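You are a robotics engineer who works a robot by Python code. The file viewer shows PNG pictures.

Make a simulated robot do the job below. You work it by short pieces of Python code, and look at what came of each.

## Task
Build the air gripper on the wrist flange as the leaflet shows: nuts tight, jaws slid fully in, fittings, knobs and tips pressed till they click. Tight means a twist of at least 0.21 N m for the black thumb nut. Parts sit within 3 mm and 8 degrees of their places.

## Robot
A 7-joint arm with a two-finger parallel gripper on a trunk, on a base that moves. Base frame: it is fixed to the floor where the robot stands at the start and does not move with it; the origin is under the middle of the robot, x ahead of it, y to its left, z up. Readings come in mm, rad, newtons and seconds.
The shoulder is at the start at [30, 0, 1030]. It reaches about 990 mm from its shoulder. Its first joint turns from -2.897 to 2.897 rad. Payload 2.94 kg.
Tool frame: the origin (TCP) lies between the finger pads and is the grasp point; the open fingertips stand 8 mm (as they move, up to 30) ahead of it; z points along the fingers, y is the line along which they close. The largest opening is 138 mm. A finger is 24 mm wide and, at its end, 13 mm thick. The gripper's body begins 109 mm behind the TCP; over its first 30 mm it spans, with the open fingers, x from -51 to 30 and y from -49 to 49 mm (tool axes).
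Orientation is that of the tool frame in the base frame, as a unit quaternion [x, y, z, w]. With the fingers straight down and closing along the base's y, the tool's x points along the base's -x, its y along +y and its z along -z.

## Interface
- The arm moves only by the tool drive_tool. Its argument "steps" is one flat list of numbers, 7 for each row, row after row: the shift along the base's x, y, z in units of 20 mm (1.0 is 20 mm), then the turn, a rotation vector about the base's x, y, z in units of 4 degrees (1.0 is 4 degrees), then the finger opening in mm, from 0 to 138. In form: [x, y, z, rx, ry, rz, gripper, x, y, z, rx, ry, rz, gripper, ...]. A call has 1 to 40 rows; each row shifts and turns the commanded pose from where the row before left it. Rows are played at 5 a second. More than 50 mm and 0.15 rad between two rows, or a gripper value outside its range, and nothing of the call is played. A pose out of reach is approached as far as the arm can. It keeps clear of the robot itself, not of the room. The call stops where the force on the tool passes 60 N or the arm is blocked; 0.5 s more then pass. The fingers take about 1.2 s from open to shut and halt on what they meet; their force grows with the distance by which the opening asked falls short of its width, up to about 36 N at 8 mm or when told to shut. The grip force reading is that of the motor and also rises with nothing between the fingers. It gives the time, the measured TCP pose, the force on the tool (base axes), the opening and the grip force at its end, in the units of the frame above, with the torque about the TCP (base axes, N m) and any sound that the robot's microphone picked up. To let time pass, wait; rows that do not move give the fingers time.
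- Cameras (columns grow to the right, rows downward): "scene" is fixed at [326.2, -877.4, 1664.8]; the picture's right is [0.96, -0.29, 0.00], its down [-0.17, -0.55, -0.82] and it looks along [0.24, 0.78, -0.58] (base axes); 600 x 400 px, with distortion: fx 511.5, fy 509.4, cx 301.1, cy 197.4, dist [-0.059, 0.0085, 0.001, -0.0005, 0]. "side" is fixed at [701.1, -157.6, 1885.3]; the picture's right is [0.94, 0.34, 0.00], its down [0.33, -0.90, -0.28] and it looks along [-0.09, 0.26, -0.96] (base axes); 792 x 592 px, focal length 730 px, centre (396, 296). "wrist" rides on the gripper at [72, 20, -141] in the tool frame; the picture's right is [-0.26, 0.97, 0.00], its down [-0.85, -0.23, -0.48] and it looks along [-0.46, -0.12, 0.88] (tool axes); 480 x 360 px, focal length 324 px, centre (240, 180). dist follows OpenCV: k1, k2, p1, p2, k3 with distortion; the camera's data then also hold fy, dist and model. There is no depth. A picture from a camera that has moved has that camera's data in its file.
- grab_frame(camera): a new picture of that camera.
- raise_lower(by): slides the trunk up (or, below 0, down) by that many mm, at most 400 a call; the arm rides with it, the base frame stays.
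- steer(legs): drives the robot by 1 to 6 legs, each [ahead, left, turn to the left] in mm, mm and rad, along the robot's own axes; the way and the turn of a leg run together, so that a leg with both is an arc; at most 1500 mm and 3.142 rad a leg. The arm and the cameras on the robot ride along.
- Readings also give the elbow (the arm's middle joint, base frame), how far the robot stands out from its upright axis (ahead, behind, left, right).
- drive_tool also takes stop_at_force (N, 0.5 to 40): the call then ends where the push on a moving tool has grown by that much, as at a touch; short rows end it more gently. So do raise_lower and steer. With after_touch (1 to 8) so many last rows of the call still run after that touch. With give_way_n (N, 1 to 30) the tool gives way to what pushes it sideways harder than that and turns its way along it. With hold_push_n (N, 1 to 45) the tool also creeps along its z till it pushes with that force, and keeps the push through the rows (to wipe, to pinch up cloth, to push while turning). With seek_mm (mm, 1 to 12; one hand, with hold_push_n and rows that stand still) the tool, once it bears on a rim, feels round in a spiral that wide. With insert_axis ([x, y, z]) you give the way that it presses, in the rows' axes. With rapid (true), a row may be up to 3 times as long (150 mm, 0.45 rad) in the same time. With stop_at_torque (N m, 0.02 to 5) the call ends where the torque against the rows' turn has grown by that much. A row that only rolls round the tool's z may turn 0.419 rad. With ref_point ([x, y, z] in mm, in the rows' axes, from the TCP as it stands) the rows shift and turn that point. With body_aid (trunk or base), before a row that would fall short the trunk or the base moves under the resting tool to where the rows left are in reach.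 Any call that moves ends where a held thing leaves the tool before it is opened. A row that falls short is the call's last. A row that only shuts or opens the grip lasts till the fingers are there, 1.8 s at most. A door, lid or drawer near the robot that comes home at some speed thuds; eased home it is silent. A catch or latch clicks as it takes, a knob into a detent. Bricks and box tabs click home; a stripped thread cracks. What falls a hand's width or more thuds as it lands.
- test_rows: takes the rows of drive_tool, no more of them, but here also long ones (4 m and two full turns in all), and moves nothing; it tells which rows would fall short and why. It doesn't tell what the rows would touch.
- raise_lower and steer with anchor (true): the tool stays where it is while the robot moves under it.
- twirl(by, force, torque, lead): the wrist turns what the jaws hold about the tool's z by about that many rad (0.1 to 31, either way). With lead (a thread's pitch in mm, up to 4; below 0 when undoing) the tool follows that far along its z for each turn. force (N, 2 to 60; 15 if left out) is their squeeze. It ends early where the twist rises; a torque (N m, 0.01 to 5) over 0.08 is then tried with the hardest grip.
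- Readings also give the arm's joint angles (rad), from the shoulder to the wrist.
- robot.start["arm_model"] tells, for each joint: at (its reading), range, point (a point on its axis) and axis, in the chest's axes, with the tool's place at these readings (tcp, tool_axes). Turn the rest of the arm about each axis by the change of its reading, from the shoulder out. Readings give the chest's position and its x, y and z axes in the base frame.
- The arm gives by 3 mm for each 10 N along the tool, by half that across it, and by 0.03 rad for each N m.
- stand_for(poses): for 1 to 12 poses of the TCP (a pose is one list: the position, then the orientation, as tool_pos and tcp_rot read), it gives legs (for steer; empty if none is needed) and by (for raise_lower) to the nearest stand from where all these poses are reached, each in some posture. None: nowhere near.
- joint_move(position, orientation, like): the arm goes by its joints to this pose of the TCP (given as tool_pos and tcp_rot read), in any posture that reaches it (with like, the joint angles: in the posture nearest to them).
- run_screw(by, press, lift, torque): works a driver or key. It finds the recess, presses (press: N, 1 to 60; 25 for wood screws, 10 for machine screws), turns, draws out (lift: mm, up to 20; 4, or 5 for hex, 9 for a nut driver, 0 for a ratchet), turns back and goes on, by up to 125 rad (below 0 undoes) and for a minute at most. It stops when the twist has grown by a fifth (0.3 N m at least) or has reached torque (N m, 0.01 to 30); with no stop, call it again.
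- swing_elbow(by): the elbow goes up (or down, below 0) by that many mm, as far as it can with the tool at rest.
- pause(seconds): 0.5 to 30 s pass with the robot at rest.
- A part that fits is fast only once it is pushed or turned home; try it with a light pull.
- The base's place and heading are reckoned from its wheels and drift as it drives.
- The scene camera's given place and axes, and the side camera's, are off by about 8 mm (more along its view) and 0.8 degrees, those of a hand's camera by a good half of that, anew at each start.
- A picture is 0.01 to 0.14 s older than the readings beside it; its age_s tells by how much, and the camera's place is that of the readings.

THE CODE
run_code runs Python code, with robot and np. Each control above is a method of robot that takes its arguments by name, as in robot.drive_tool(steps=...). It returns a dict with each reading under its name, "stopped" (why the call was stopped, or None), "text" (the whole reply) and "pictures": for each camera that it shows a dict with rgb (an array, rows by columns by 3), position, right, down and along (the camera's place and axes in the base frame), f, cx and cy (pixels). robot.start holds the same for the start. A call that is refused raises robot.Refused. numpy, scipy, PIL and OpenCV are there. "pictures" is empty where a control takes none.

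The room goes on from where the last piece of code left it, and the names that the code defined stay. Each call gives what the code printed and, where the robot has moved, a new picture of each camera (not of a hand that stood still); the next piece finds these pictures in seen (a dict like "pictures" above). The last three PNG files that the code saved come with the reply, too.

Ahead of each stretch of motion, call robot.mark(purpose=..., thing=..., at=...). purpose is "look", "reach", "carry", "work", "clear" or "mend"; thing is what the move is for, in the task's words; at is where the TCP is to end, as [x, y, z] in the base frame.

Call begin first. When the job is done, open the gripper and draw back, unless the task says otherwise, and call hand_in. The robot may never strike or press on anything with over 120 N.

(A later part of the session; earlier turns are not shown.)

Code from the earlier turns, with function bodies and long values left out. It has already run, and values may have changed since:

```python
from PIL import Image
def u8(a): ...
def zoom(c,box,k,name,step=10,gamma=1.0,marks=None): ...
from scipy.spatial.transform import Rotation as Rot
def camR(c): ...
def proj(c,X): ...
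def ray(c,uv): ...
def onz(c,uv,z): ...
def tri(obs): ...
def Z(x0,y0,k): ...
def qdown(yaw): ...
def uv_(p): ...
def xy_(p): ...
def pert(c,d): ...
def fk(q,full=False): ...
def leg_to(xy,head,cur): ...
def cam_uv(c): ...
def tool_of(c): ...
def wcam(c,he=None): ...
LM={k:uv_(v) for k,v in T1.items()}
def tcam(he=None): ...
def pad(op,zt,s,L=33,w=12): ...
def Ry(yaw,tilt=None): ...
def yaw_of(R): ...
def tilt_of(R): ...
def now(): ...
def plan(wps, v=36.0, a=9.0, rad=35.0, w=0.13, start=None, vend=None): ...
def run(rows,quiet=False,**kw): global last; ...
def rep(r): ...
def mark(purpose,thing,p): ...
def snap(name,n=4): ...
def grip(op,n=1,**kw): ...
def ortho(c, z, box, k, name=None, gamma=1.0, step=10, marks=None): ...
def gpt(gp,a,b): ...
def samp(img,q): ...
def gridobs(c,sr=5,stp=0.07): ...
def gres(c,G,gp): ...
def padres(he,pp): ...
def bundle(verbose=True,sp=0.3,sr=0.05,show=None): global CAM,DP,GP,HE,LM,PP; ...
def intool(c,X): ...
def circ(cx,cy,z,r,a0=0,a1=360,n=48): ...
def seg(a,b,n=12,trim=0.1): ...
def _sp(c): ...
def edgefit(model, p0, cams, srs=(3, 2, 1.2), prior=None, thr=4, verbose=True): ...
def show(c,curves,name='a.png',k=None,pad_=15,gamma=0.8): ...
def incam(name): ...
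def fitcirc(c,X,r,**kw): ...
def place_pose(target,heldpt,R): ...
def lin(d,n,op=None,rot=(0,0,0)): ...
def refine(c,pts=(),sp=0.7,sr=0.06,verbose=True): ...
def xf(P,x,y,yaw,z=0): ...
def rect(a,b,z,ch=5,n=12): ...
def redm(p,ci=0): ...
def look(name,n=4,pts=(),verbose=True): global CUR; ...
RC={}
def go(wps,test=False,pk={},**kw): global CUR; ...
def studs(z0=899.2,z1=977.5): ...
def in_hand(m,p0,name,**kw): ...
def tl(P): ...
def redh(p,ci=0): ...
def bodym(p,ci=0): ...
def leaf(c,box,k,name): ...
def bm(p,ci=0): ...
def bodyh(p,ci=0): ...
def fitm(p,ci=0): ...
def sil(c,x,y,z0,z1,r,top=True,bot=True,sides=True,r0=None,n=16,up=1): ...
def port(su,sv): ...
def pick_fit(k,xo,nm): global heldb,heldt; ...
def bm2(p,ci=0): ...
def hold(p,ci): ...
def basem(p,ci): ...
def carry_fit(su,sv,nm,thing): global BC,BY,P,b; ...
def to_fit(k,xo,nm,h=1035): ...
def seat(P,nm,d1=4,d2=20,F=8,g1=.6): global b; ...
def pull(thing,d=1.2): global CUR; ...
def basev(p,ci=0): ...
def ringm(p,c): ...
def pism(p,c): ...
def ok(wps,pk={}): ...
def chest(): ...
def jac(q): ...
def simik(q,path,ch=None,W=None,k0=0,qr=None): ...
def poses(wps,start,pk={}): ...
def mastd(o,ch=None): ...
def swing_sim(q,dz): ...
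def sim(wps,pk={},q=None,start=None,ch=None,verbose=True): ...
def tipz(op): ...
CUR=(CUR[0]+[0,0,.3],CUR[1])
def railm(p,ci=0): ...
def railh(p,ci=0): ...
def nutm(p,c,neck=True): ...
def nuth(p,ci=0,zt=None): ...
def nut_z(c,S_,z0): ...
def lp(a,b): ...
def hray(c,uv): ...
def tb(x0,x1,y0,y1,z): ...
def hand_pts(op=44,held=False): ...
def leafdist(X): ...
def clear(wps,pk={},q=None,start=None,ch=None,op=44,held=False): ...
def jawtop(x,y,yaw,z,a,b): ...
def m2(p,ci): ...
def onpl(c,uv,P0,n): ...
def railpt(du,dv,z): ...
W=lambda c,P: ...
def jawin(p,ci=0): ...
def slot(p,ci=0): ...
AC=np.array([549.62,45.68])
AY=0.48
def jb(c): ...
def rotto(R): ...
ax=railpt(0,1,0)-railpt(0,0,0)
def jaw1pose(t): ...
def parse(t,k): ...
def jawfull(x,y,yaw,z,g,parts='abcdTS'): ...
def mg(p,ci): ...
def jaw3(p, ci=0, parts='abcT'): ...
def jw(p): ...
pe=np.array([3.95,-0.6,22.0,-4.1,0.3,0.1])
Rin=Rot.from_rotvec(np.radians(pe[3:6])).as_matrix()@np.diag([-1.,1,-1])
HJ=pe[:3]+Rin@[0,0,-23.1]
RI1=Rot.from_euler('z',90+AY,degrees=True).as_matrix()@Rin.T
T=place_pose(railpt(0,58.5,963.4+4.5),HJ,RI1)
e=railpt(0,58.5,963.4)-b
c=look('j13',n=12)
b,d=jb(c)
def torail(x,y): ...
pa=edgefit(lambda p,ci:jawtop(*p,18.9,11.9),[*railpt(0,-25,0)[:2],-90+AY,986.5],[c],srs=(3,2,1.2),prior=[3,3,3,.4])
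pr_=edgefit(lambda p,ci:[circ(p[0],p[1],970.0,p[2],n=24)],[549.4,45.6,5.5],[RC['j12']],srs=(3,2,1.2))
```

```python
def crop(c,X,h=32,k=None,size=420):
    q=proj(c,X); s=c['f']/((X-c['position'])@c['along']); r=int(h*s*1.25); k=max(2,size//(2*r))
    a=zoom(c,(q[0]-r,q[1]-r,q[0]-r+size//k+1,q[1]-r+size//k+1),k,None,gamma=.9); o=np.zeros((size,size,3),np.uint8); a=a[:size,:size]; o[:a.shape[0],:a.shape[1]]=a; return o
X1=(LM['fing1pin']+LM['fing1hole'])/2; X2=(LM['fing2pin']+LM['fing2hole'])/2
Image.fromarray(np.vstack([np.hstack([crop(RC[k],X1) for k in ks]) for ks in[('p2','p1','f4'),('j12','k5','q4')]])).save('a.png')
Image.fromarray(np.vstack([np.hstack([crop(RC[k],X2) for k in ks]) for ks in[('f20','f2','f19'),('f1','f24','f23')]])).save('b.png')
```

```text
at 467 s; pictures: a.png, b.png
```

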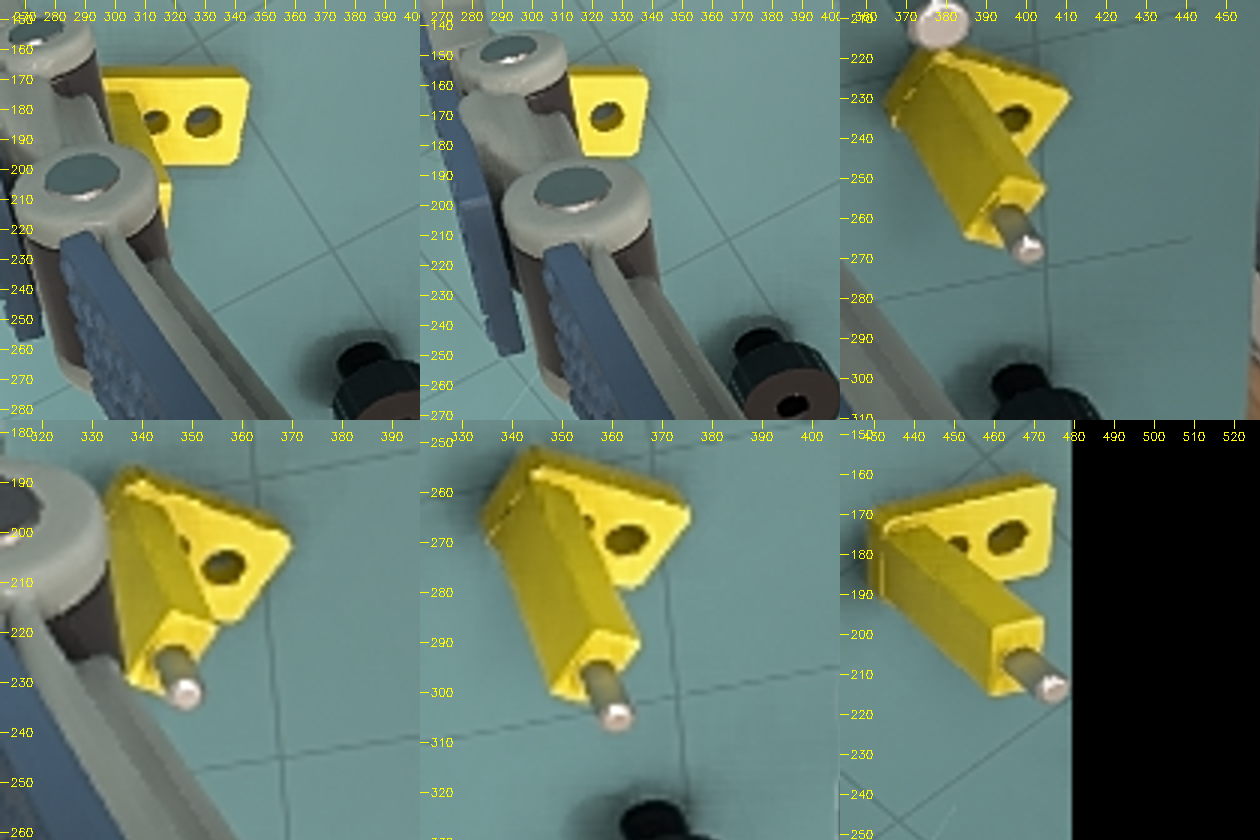

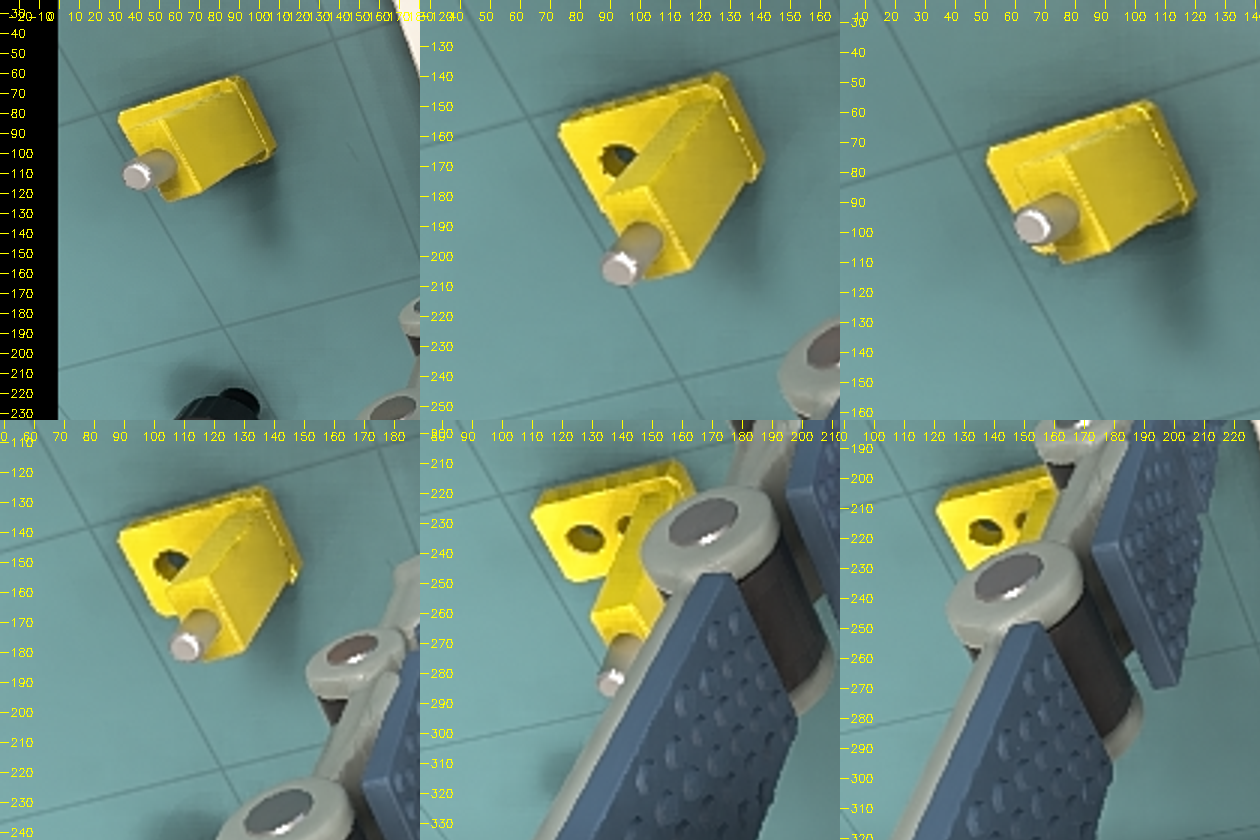

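```python
TZ=849.36
def fing(x,y,yaw,z,g,parts):
    hf,xu,tu,wu,hu,hp,rp,xh,rh,L,Wd=g; o=[]
    D={'e':seg((L,-Wd+2,hf),(L,Wd-2,hf),10),'l':seg((-5,Wd,hf),(L-2,Wd,hf),10),'r':seg((-5,-Wd,hf),(L-2,-Wd,hf),10),'H':circ(xh,0,hf,rh,n=20),'P':circ(xu,0,hp,rp,n=16),
       '1':seg((xu-tu,-wu,hu),(xu-tu,wu,hu),10),'2':seg((xu+tu,-wu,hu),(xu+tu,wu,hu),10),'3':seg((xu-tu,wu,hu),(xu+tu,wu,hu),6,.15),'4':seg((xu-tu,-wu,hu),(xu+tu,-wu,hu),6,.15),
       'A':seg((xu-tu,wu,hf+6),(xu-tu,wu,hu),10),'B':seg((xu-tu,-wu,hf+6),(xu-tu,-wu,hu),10),'C':seg((xu+tu,wu,hf+6),(xu+tu,wu,hu),10),'D':seg((xu+tu,-wu,hf+6),(xu+tu,-wu,hu),10)}
    return [xf(D[k],x,y,yaw,z) for k in parts]
ALL='elrHP1234ABCD'
GF=[7,-13.5,5,10,48,60,2.7,9,4.5,19,12]
def guess(a,b):
    d=LM[b]-LM[a]; yaw=np.degrees(np.arctan2(d[1],d[0])); return [*(LM[b][:2]-9*d[:2]/np.linalg.norm(d[:2])),yaw]
F1=guess('fing1pin','fing1hole'); F2=guess('fing2pin','fing2hole'); print(F1,F2)
def crop(c,X,curves=(),h=30,size=420):
    q=proj(c,X); s=c['f']/((X-c['position'])@c['along']); r=int(h*s*1.25); k=max(2,size//(2*r))
    a=zoom(c,(q[0]-r,q[1]-r,q[0]-r+size//k+1,q[1]-r+size//k+1),k,None,gamma=.9,marks=[proj(c,np.atleast_2d(x)) for x in curves]); o=np.zeros((size,size,3),np.uint8); a=a[:size,:size]; o[:a.shape[0],:a.shape[1]]=a; return o
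def sheet(kss,X,curves,name,h=30): Image.fromarray(np.vstack([np.hstack([crop(RC[k] if isinstance(k,str) else k,X,curves,h) for k in ks]) for ks in kss])).save(name)
sheet([('p2','j13','f4'),('j12','k5','q4')],X1,fing(*F1,TZ,GF,ALL),'a.png'); sheet([('f20','f2','f19'),('f1','f24','f23')],X2,fing(*F2,TZ,GF,ALL),'b.png')
```

```text
[np.float64(471.97289210213256), np.float64(242.7099817306108), np.float64(145.7627558355547)] [np.float64(808.9941843456648), np.float64(-209.99464720693186), np.float64(0.9075910631660643)]
at 467 s; pictures: a.png, b.png
```

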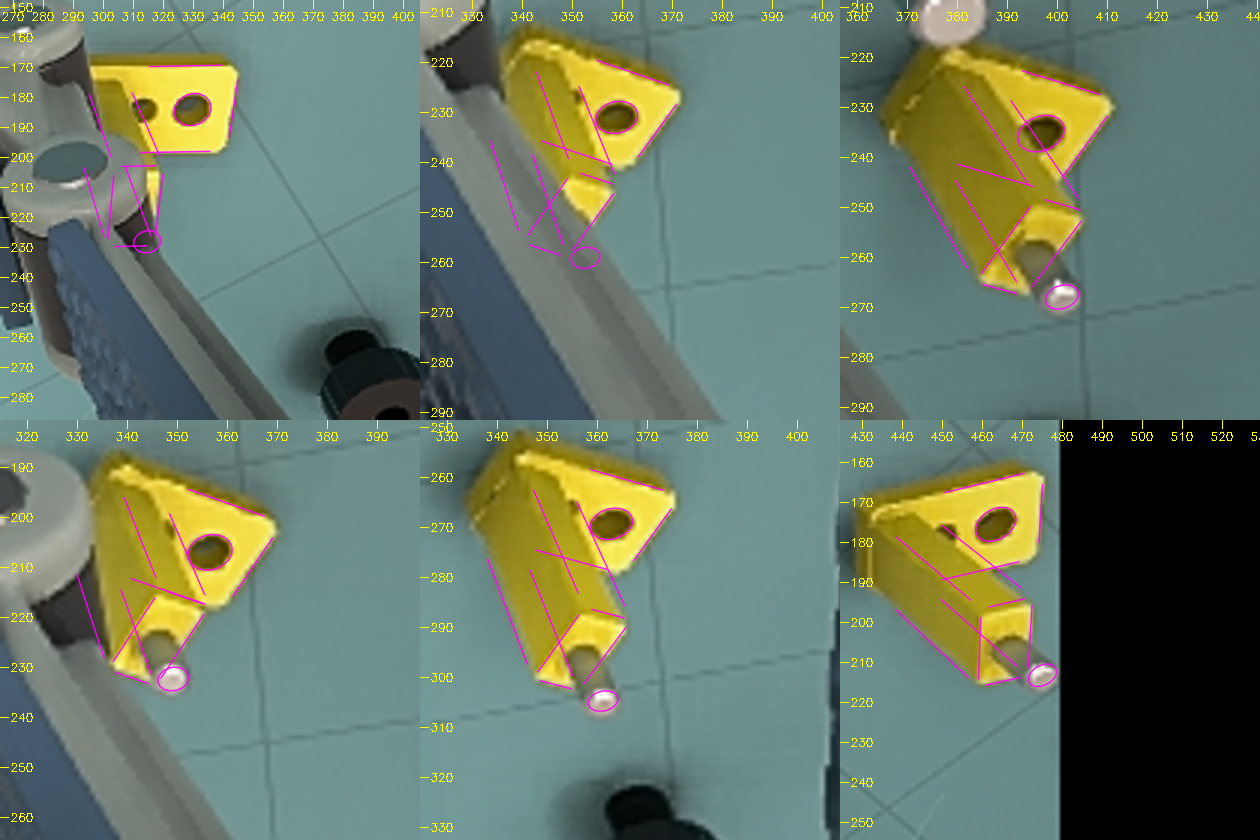

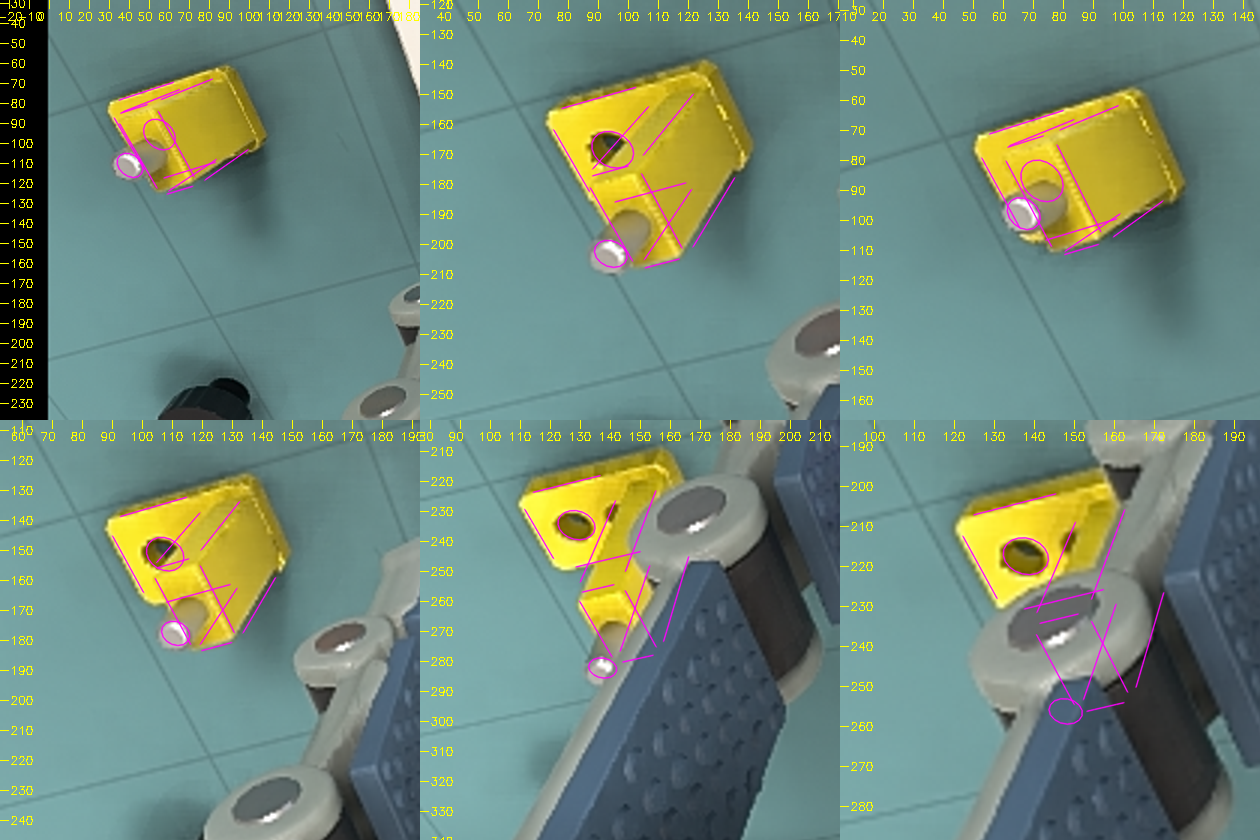

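```python
def fvis(camp,g,parts=ALL):
    # camp: camera position in the part frame -> per part, a mask of points not hidden by the upright or pin
    hf,xu,tu,wu,hu,hp,rp=g[:7]; M={}
    for k,P in zip(parts,fing(0,0,0,0,g,parts)):
        t=np.linspace(0.004,.5,250)[None,:,None]; S=P[:,None]*(1-t)+camp*t
        inb=(abs(S[...,0]-xu)<tu+(0.8 if k in 'elrH' else -.3))&(abs(S[...,1])<wu+(0.8 if k in 'elrH' else -.3))&(S[...,2]<hu-.2)&(S[...,2]>hf)
        inp=(np.hypot(S[...,0]-xu,S[...,1])<3.8)&(S[...,2]<hp)&(S[...,2]>hu)&(k!='P')
        m=~(inb|inp).any(1)
        if m.sum()>=3: M[k]=m
    return M
def fsel(x,y,yaw,z,g,M): return [P[M[k]] for k,P in zip(M,fing(x,y,yaw,z,g,list(M)))]
def cpart(c,F,z=TZ): return xf(c['position']-[F[0],F[1],z],0,0,-F[2])
GF=[7,-13.5,5,9,48,60,2.7,9,4.5,19,12]
V=[(1,'p2','elrH'),(1,'f4',ALL),(1,'k5',ALL),(1,'q4',ALL),(1,'j12','elrHP234'),(2,'f20',ALL),(2,'f2',ALL),(2,'f19',ALL),(2,'f1',ALL),(2,'f24','erH')]
pf=np.r_[F1,F2,GF]
for it in range(2):
    MS=[fvis(cpart(RC[k],pf[3*i-3:3*i]),pf[6:],ps_) for i,k,ps_ in V]
    mf=lambda p,ci:fsel(*p[3*V[ci][0]-3:3*V[ci][0]],TZ,p[6:],MS[ci])
    pf=edgefit(mf,pf,[RC[k] for _,k,_ in V],srs=(2,1.2),prior=[3]*6+[2]*7+[.01]+[2]*3)
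F1,F2,GF=pf[:3],pf[3:6],pf[6:]
Image.fromarray(np.vstack([np.hstack([crop(RC[V[i][1]],X1 if V[i][0]==1 else X2,mf(pf,i)) for i in ks]) for ks in[(0,2,3),(5,6,8)]])).save('a.png')
```

```text
fit [ 472.21  242.23  145.31  809.23 -210.01    0.45    7.91  -13.83    4.96    8.79   49.33   61.4     2.7     9.      4.44   18.93   12.03] n [47, 103, 110, 107, 69, 81, 98, 87, 101, 40] med res px 0.15
fit [ 472.19  242.24  145.26  809.26 -210.      0.44    7.89  -13.84    4.95    8.77   49.32   61.53    2.65    9.      4.43   18.91   12.04] n [47, 102, 112, 106, 71, 81, 99, 87, 103, 40] med res px 0.13
at 467 s; pictures: a.png
```

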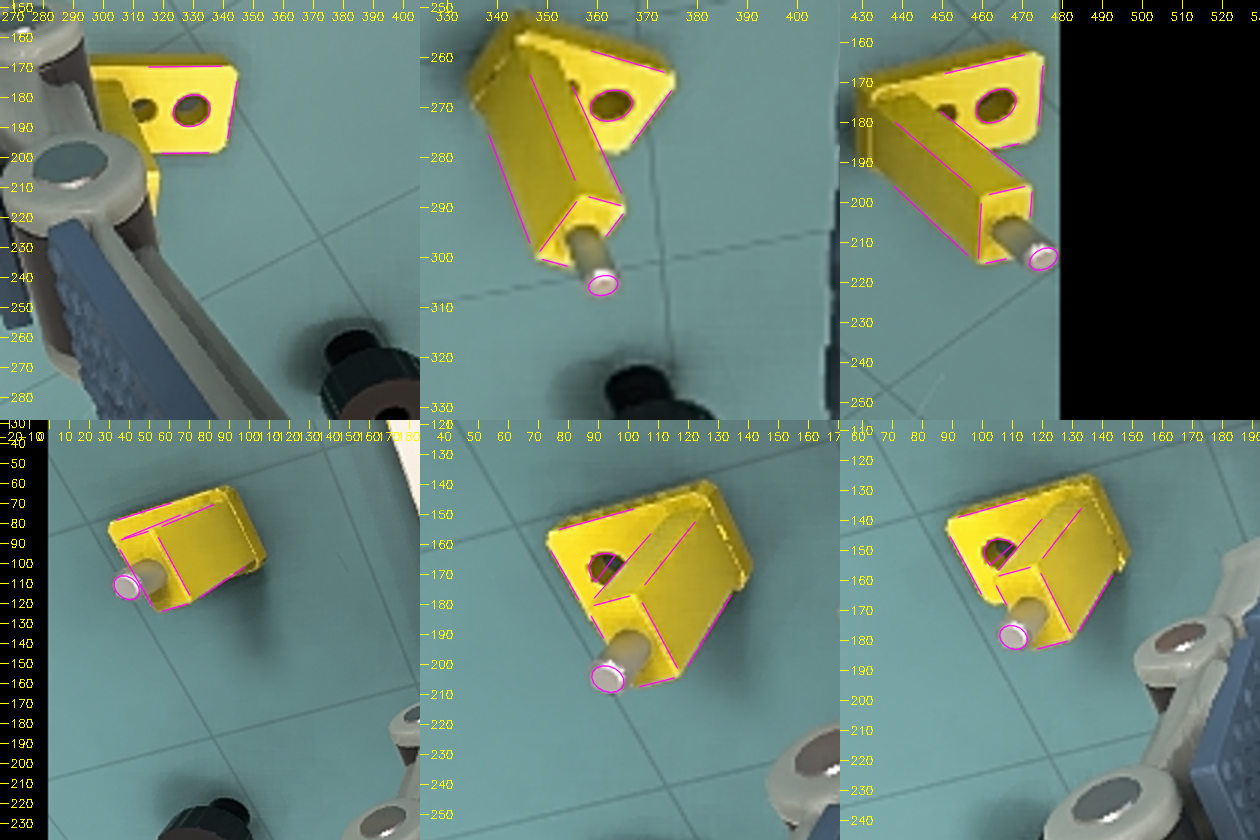

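```python
RF1=Ry(F1[2]); G1=xf(np.array([-10.,0,52]),*F1,TZ); print(G1)
P0=CUR[0]
wE=[(P0+[0,0,42],None,36),(np.array([520,150,1045]),Ry(115),34),(G1+[0,0,80+22],RF1,34)]
pk=dict(rad=30); print(ok(wE,pk)); o=sim(wE,pk)
ch=chest(); chl=(ch[0]-[0,0,80],ch[1])
o2=sim([(G1,RF1,34)],q=o[-1,:7],start=(G1+[0,0,22],RF1),ch=chl)
chh=(ch[0]+[0,0,20],ch[1]); RP=Ry(90+AY); HP=place_pose(railpt(0,24.5,986.5+24),np.array([-10,0,52.]),RP); print(HP)
o3=sim([(G1+[5,-10,160],Ry(135),0),(HP+[0,15,8],RP,0),(HP,RP,0),(HP-[0,0,24],RP,0)],q=o2[-1,:7],start=(G1+[0,0,100],RF1),ch=chh)
```

```text
[480.41 236.54 901.36]
True
elbow x [-3, -14, -26, -29, -25, -20, -13, -6, 2, 10, 16, 20, 21] 
      y [-34, -38, -44, -47, -48, -48, -46, -43, -37, -31, -24, -20, -19] q end [-0.86 -0.15 -0.16  2.52 -0.03  0.77 -1.81] q4max 2.52
elbow x [24, 32, 35] 
      y [-15, -6, -3] q end [-0.86 -0.09 -0.17  2.55 -0.02  0.68 -1.83] q4max 2.55
[ 549.5    60.18 1062.5 ]
elbow x [32, 23, 10, -3, -10, -15, -17, -17, -14, -9, -2, 8, 12] 
      y [-7, -17, -31, -43, -48, -49, -48, -45, -42, -38, -34, -30, -28] q end [-0.47 -0.16 -0.5   2.46 -0.11  0.83 -1.53] q4max 2.54
at 467 s; pictures: scene, wrist, side
```

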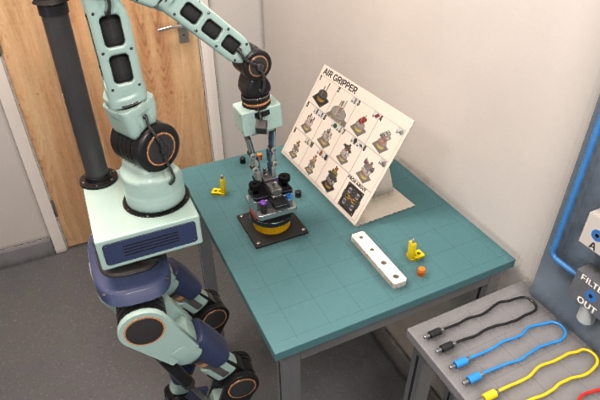

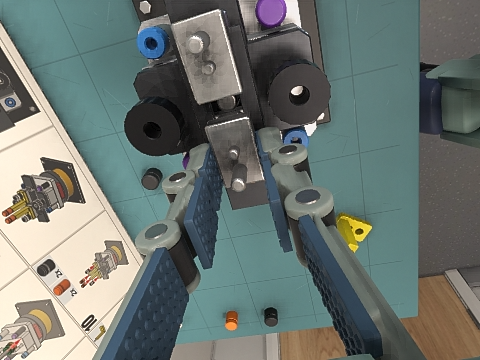

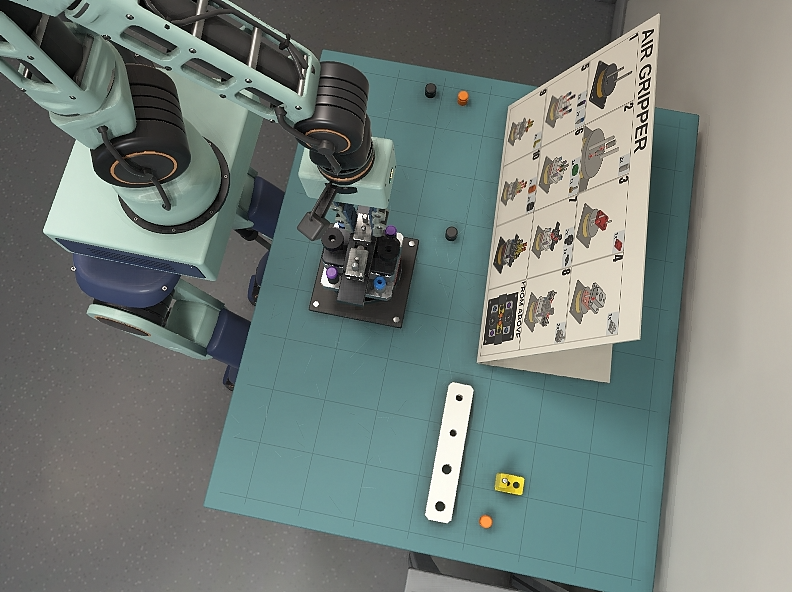

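```python
mark('clear','jaw',P0+[0,0,42]); grip(36)
mark('reach','yellow finger',G1)
wE=[(P0+[0,0,42],None,36),(np.array([520,150,1045]),Ry(115),34),(G1+[0,0,92],RF1,34)]
print(ok(wE,pk)); r=go(wE,pk=pk)
c=look('g1'); print(G1+[0,0,92]-CUR[0],rotto(RF1))
if not r['stopped'] and np.abs((G1-CUR[0])[:2]).max()<3.5:
    last=robot.raise_lower(by=float(G1[2]+1-CUR[0][2])); rep(last)
    c=look('g2',n=12); print(G1-CUR[0],rotto(RF1),last['joint angles'])
    M=fvis(cpart(c,F1),GF,'P1234AB'); show(c,fsel(*F1,TZ,GF,M),'a.png',pad_=50)
```

```text
t 468.1 p [ 547.77   73.31 1007.72] yaw 90.68 tilt [ 0.8  -3.68] F [ 0.45 -0.37 -0.3 ] M [ 0.02 -0.01 -0.05] op 35.6 gf 0.0 | stop: None ['mean force: [-0.15, 0.13, -0.31]', "joints allow a turn about the tool's z of: [1.745, -2.618]", 'stops so far: 3']
True
t 471.1 p [481.8  233.87 992.94] yaw 145.29 tilt [-0.05 -0.49] F [ 0.12 -0.52 -0.2 ] M [-0.   -0.01  0.01] op 33.6 gf 0.1 | stop: None ["joints allow a turn about the tool's z of: [2.094, -1.222]", 'stops so far: 3']
refine [-0.42 -1.25 -1.27  0.13  0.03  0.03] tcp shift [-0.52 -0.97 -1.12] n 165 res 0.06
[-0.87  3.64  1.54] [-0.07  0.47 -0.07]
at 471 s; pictures: scene, wrist, side
```

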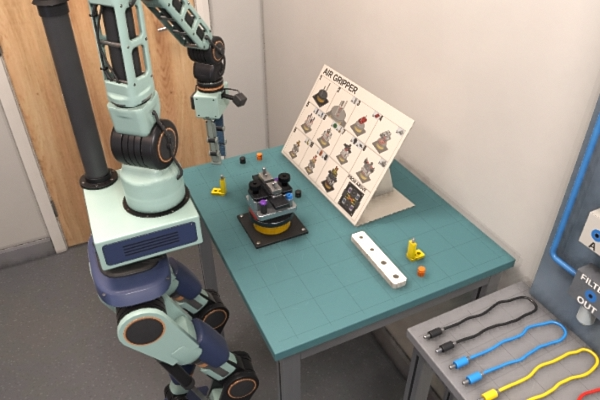

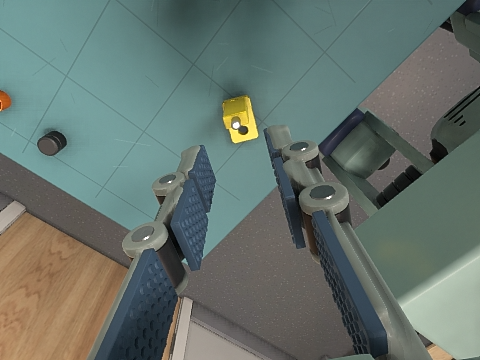

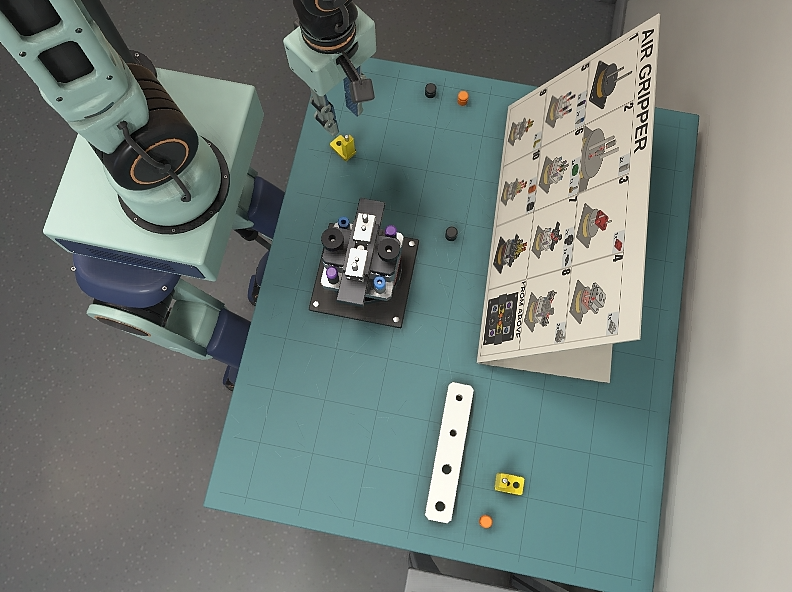

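```python
last=robot.raise_lower(by=-85); rep(last)
c=look('g2'); e=G1-CUR[0]; print(e,rotto(RF1))
run(lin([e[0]*.9,e[1]*.9,e[2]],2,rot=rotto(RF1)))
c=look('g3',n=12); print(G1-CUR[0],rotto(RF1),last['joint angles'])
M=fvis(cpart(c,F1),GF,'P1234AB'); show(c,fsel(*F1,TZ,GF,M),'a.png',pad_=50);
```

```text
t 472.7 p [480.33 234.12 908.29] yaw 145.40 tilt [ 0.12 -0.52] F [ 0.43 -0.47  0.3 ] M [ 0.01 -0.01  0.03] op 33.6 gf 0.0 | stop: None ['stops so far: 3']
refine [ 0.88 -1.16 -0.77  0.1   0.03 -0.13] tcp shift [ 0.93 -0.82 -0.65] n 131 res 0.05
[-0.85  3.24 -6.28] [-0.22  0.49 -0.01]
t 473.4 p [479.39 236.18 901.84] yaw 145.35 tilt [-0.26  0.34] F [-1.31  0.7   0.2 ] M [-0.03  0.02 -0.04] op 33.6 gf 0.0 | stop: None ["joints allow a turn about the tool's z of: [2.793, -1.222]", 'stops so far: 3']
refine [ 1.25 -1.04 -0.2   0.15 -0.   -0.07] tcp shift [ 1.33 -0.63 -0.06] n 125 res 0.04
[-0.31  0.98 -0.41] [ 0.11 -0.34 -0.03] [-0.855, -0.096, -0.162, 2.536, -0.023, 0.709, -1.829]
at 473 s; pictures: scene, wrist, side, a.png
```

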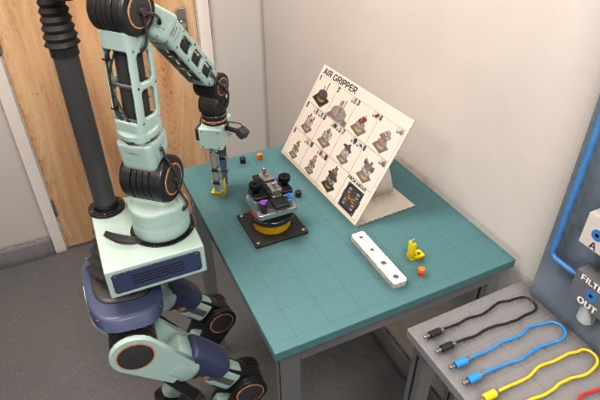

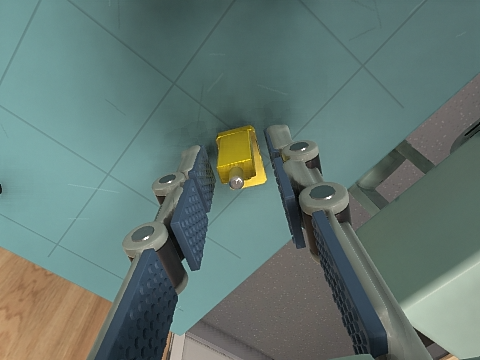

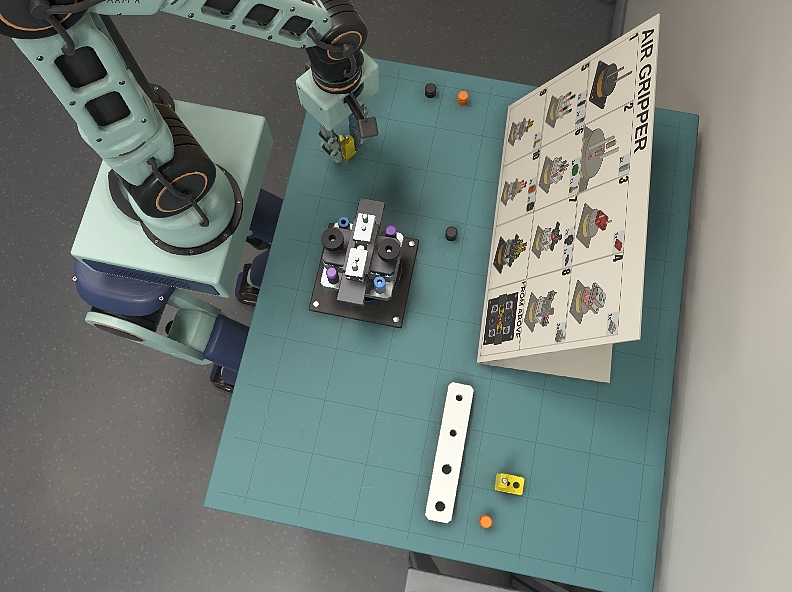

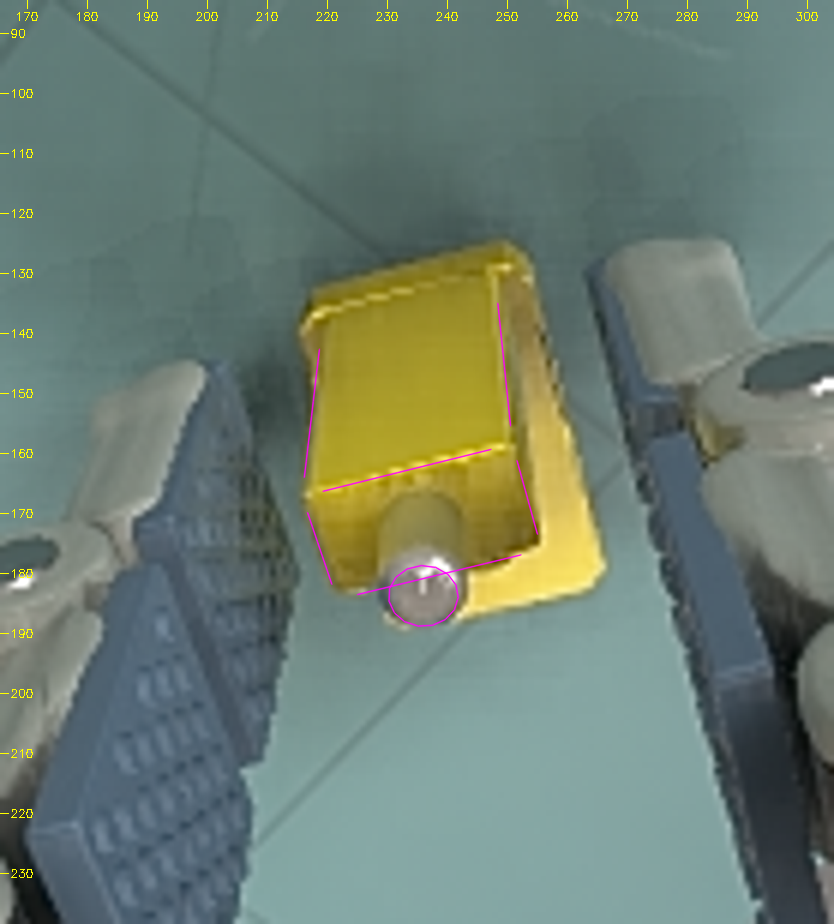

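```python
grip(0)
c=look('g4',n=12)
HF=intool(c,[F1[0],F1[1],TZ]); print(HF); HF[1]=0
mark('carry','yellow finger',HP-[0,0,24])
last=robot.raise_lower(by=95); rep(last)
c=look('g5',verbose=False)
HP=place_pose(railpt(0,24.4,986.3+25),HF,RP)
wF=[(CUR[0]+[8,-20,62],Ry(135),0),(HP+[0,18,8],RP,0),(HP,RP,0)]
pk=dict(rad=30); o=sim(wF,pk)
if ok(wF,pk):
    r=go(wF,pk=pk)
    c=look('g6',n=16); print(HP-CUR[0],rotto(RP))
    zoom(c,(160,20,320,220),5,'a.png',gamma=.8)
```

```text
t 474.2 p [479.35 236.34 901.84] yaw 145.35 tilt [-0.24  0.33] F [1.08 0.44 0.1 ] M [-0.02  0.    0.01] op 18.0 gf 35.9 | stop: None ['mean force: [-0.01, 0.01, -0.11]', "joints allow a turn about the tool's z of: [2.793, -1.222]", 'stops so far: 3']
refine [ 1.15 -1.11 -0.27  0.16 -0.   -0.08] tcp shift [ 1.23 -0.65 -0.11] n 123 res 0.04
[-10.43  -0.83  52.41]
t 476.0 p [479.44 235.83 996.21] yaw 145.34 tilt [-0.21  0.26] F [-0.91  0.64 -0.4 ] M [0.04 0.   0.01] op 18.0 gf 35.5 | stop: None ['stops so far: 3']
elbow x [30, 21, 7, -6, -14, -19, -21, -22, -21, -18, -14, -12, -12] 
      y [-10, -19, -34, -47, -52, -52, -52, -49, -46, -42, -40, -39, -39] q end [-0.47 -0.24 -0.48  2.4  -0.13  0.96 -1.5 ] q4max 2.53
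t 478.8 p [ 549.04   59.28 1064.67] yaw 90.20 tilt [-0.01 -0.27] F [ 0.84 -1.14 -0.3 ] M [ 0.02 -0.01  0.01] op 18.0 gf 36.1 | stop: None ["joints allow a turn about the tool's z of: [1.745, -2.618]", 'stops so far: 3']
refine [-0.03  0.17  0.06 -0.07  0.   -0.  ] tcp shift [-0.02  0.   -0.02] n 237 res 0.05
[ 0.49  0.37 -0.94] [0.08 0.27 0.29]
at 479 s; pictures: scene, wrist, side, a.png
```

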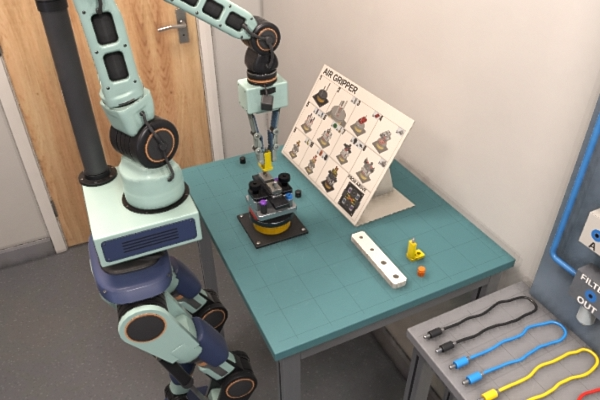

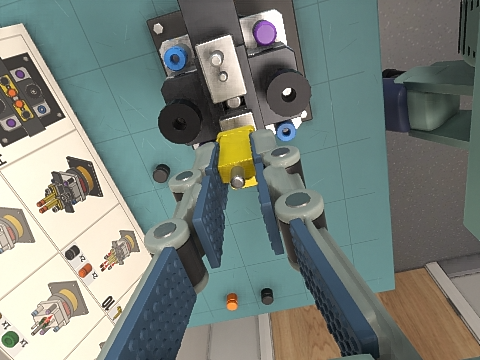

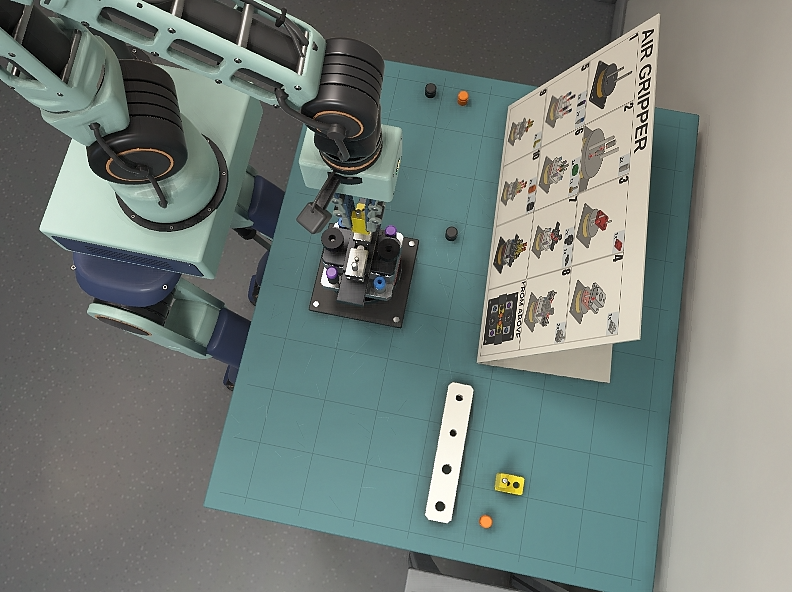

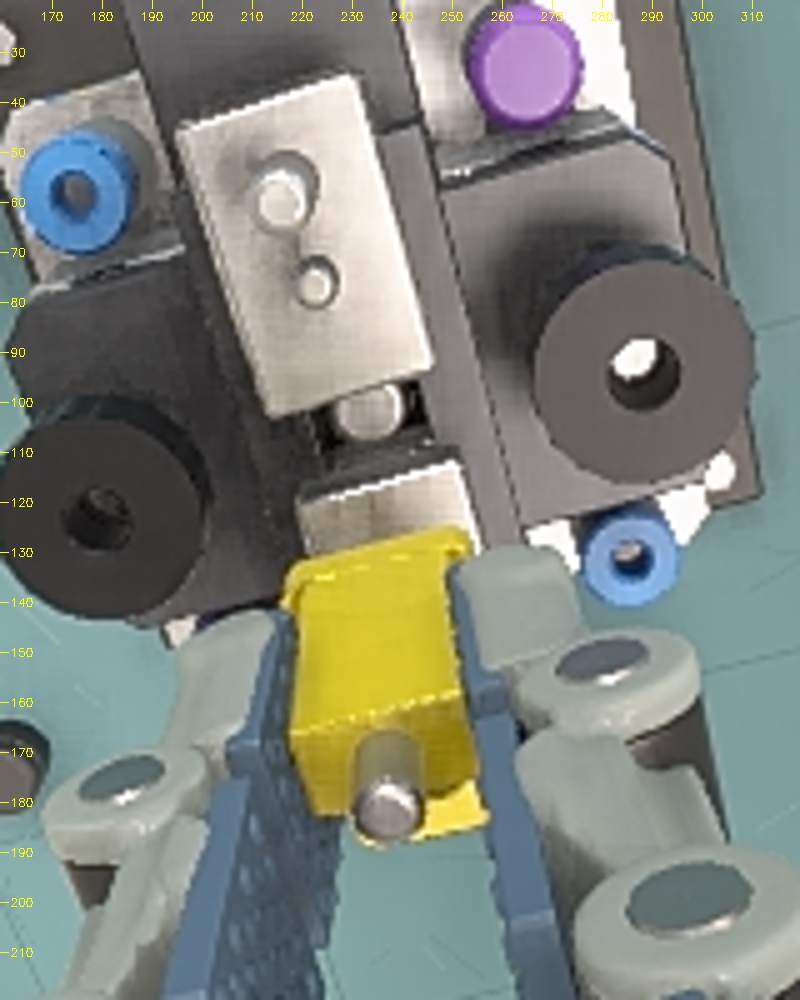

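```python
def fin_tool(p,ci=0):
    # part origin (x,y,z) in the tool frame, yaw, pitch, roll (deg); part x = -tool x
    hf,xu,tu,wu,hu,hp,rp,xh,rh,L,Wd=GF
    R=Rot.from_rotvec(np.radians(p[3:6])).as_matrix()@np.diag([-1.,1,-1])
    cs=[seg((-19,-9,0.3),(-19,9,0.3),10),seg((L,1,hf),(L,Wd-3,hf),6),seg((xu-tu,-wu,hu),(xu-tu,wu,hu),10),circ(xu,0,hp-.8,3.45,n=20),seg((xu-tu,-wu,hf+6),(xu-tu,-wu,hu),10),seg((xu-tu,-wu,hu),(xu+tu,-wu,hu),6,.15)]
    return [p[:3]+q@R.T for q in cs]
def fin_true(c,F): return np.r_[intool(c,[F[0],F[1],TZ]),np.degrees(Rot.from_matrix(c['tR'].T@Rot.from_euler('z',F[2],degrees=True).as_matrix()@np.diag([-1.,1,-1])).as_rotvec())]
t3=fin_true(RC['g3'],F1); print(t3)
f3=edgefit(fin_tool,t3,[incam('g3')],srs=(1.5,1),prior=[2,2,.05,.5,.5,1])
t4=fin_true(RC['g4'],F1); print(t4)
f6=edgefit(fin_tool,t4+[0,.7,0,0,0,0],[incam('g6')],srs=(1.5,1),prior=[2,2,.05,.5,.5,1]); print('in hand',f6-(f3-t3))
def jend(p,ci=0): return [xf(q,*p,986.3) for q in [seg((-18.9,-10,0),(-18.9,10,0),12),seg((-18,11.9,0),(-11,11.9,0),6),seg((-18,-11.9,0),(-9,-11.9,0),6)]]
pb=edgefit(jend,[*railpt(0,24.4,0)[:2],90+AY],[c],srs=(2,1.2),prior=[2,2,1.5]); print(torail(*pb[:2]))
pa=edgefit(lambda p,ci:jawtop(*p,986.3,18.9,11.9),pa[:3],[c,RC['j13']],srs=(2,1.2)); print(torail(*pa[:2]))
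show(c,jend(pb)+jawtop(*pa,986.3,18.9,11.9)+[W(c,q) for q in fin_tool(f6)],'a.png');
```

```text
[-10.62  -0.9   52.45   0.29   0.22   0.03]
fit [-10.69  -0.15  52.45  -0.27  -0.04  -0.23] n [57] med res px 0.12
[-10.43  -0.83  52.41   0.25   0.22   0.01]
fit [-10.6   -0.06  52.41   0.08   0.26   0.23] n [51] med res px 0.10
in hand [-10.52  -0.81  52.41   0.63   0.51   0.48]
fit [549.63  70.08  91.38] n [24] med res px 0.10
[ 0.21 24.4 ]
fit [550.44  19.92 -88.52] n [48, 48] med res px 0.20
[  0.61 -25.77]
at 479 s; pictures: a.png
```

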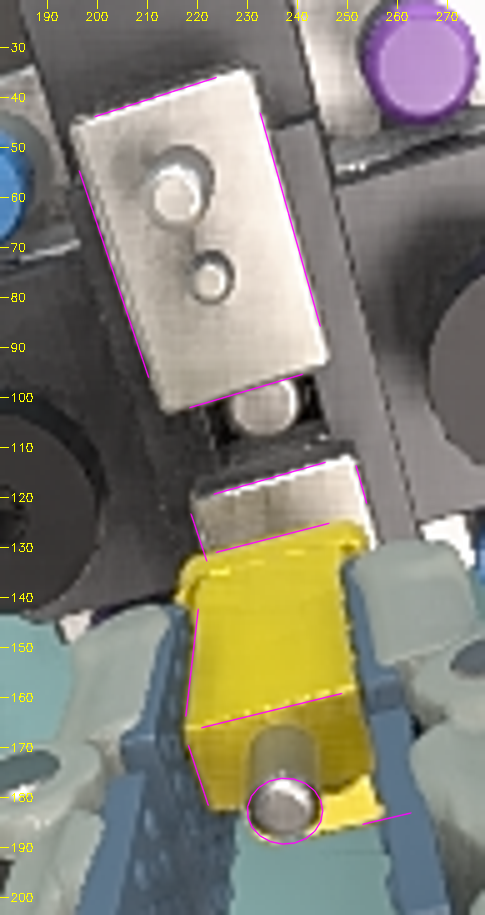

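```python
heldb=np.array([-10.55,-0.05,52.41]); P=np.array([549.68,70.08,986.3]); RP1=Ry(90.9)
b=c['tp']+c['tR']@heldb; e=P-b; print(b,e,rotto(RP1))
run(lin([e[0]*.6,e[1]*.6,-5],2,rot=rotto(RP1)*.8),quiet=True)
c=look('g7'); b=c['tp']+c['tR']@heldb; e=P-b; print('at',b,e,rotto(RP1))
run(lin([e[0]*.7,e[1]*.7,-1],1)+lin([0,0,e[2]+4],7)+lin([0,0,-5],4),stop_at_force=5)
c=look('g8',n=8); b=c['tp']+c['tR']@heldb; print('at',b,P-b)
zoom(c,(160,20,320,220),5,'a.png',gamma=.8);
```

```text
[ 549.27   69.75 1012.22] [  0.41   0.33 -25.92] [0.08 0.27 0.71]
refine [ 0.85 -2.02 -0.09 -0.03 -0.03 -0.03] tcp shift [ 0.97 -2.1  -0.12] n 226 res 0.08
at [ 549.46   70.68 1007.12] [  0.22  -0.6  -20.82] [ 0.04 -0.08 -0.2 ]
t 483.1 p [ 549.36   59.96 1040.13] yaw 91.04 tilt [0.04 0.08] F [-0.58 -0.52 -0.5 ] M [0.03 0.01 0.01] op 18.0 gf 35.5 | stop: stopped in row 12: the force on the tool changed by as much as was asked; the commanded pose now lies on the row's line, as far along as the tool got ["joints allow a turn about the tool's z of: [1.92, -2.618]", 'stops so far: 3', "stopped in row 12: the force on the tool changed by as much as was asked; the commanded pose now lies on the row's line, as far along as the tool got"]
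refine [-0.05 -0.19  0.05 -0.07 -0.04  0.01] tcp shift [ 0.04 -0.37 -0.03] n 242 res 0.08
at [549.23  70.12 987.68] [ 0.45 -0.04 -1.38]
at 483 s; pictures: scene, wrist, side, a.png
```

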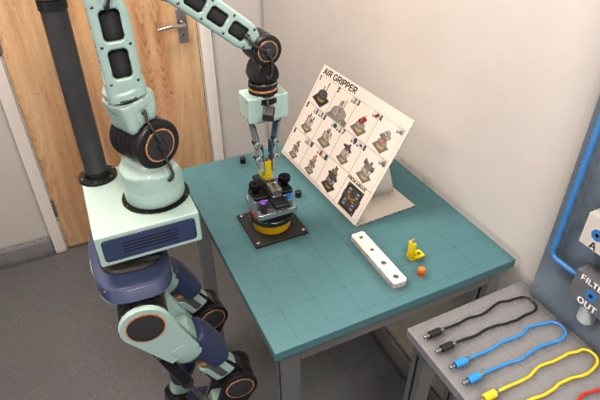

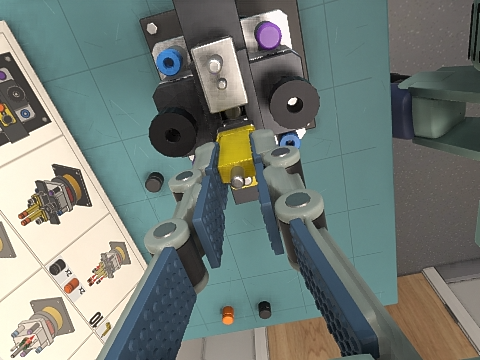

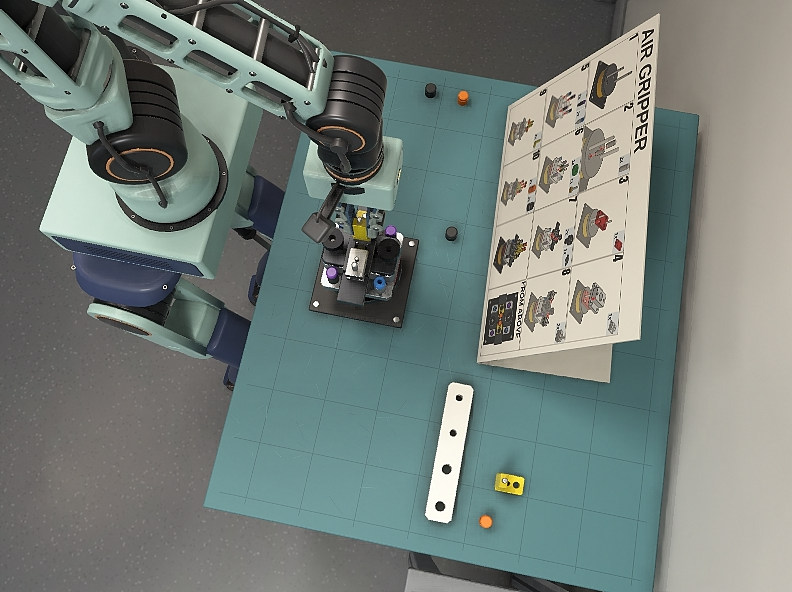

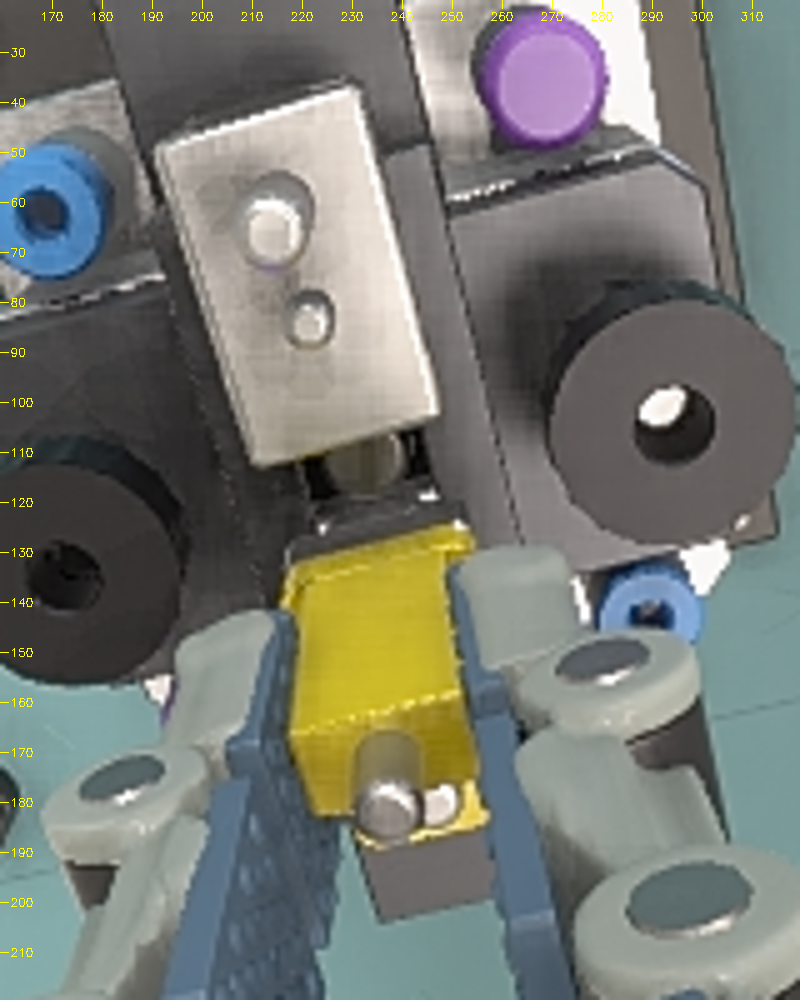

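```python
RF2=Ry(F2[2]); G2=xf(np.array([-10.,0,52]),*F2,TZ); print(G2)
P0=CUR[0]-[0,0,1]
mark('clear','yellow finger',P0+[0,0,55])
run(lin([0,0,-1],1),quiet=True); grip(30); CUR=(P0,CUR[1])
wG=[(P0+[0,0,62],None,32),(np.array([690,-110,1040]),Ry(35),34),(G2+[0,0,58],RF2,34),(G2+[0,0,8],RF2,34)]
pk=dict(rad=30); o=sim(wG,pk)
if ok(wG,pk):
    mark('reach','yellow finger',G2)
    r=go(wG,pk=pk)
    c=look('h1',n=8); e=G2-CUR[0]; print(e,rotto(RF2))
    M=fvis(cpart(c,F2),GF,'P1234AB'); show(c,fsel(*F2,TZ,GF,M),'a.png',pad_=50)
```

```text
[ 799.26 -210.07  901.36]
t 484.2 p [ 548.32   59.28 1040.26] yaw 91.05 tilt [0.08 0.13] F [ 0.11 -0.62  0.1 ] M [-0.    0.04  0.01] op 29.9 gf 0.1 | stop: None ['mean force: [-0.11, -0.26, 0.9]', "joints allow a turn about the tool's z of: [1.92, -2.618]", 'stops so far: 3']
elbow x [1, -8, -20, -21, -3, 23, 50, 80, 110, 140, 170, 200, 232, 261, 286, 309, 323, 329, 333, 334] 
      y [-32, -36, -41, -41, -32, -22, -13, -6, 0, 3, 3, 0, -6, -15, -26, -39, -49, -52, -54, -55] q end [ 0.11  0.95 -0.67  1.38  0.63  1.03 -0.91] q4max 2.43
t 488.7 p [ 800.11 -208.41  908.62] yaw 0.34 tilt [0.19 0.09] F [-0.08  0.82 -0.6 ] M [-0.01 -0.02 -0.01] op 33.9 gf 0.0 | stop: None ["joints allow a turn about the tool's z of: [4.189, -2.967]", 'stops so far: 3']
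refine [-0.83  0.55 -0.39 -0.08 -0.02  0.03] tcp shift [-0.78  0.4  -0.34] n 241 res 0.06
[-0.07 -2.06 -6.92] [-0.11 -0.07  0.07]
at 489 s; pictures: scene, wrist, side, a.png
```

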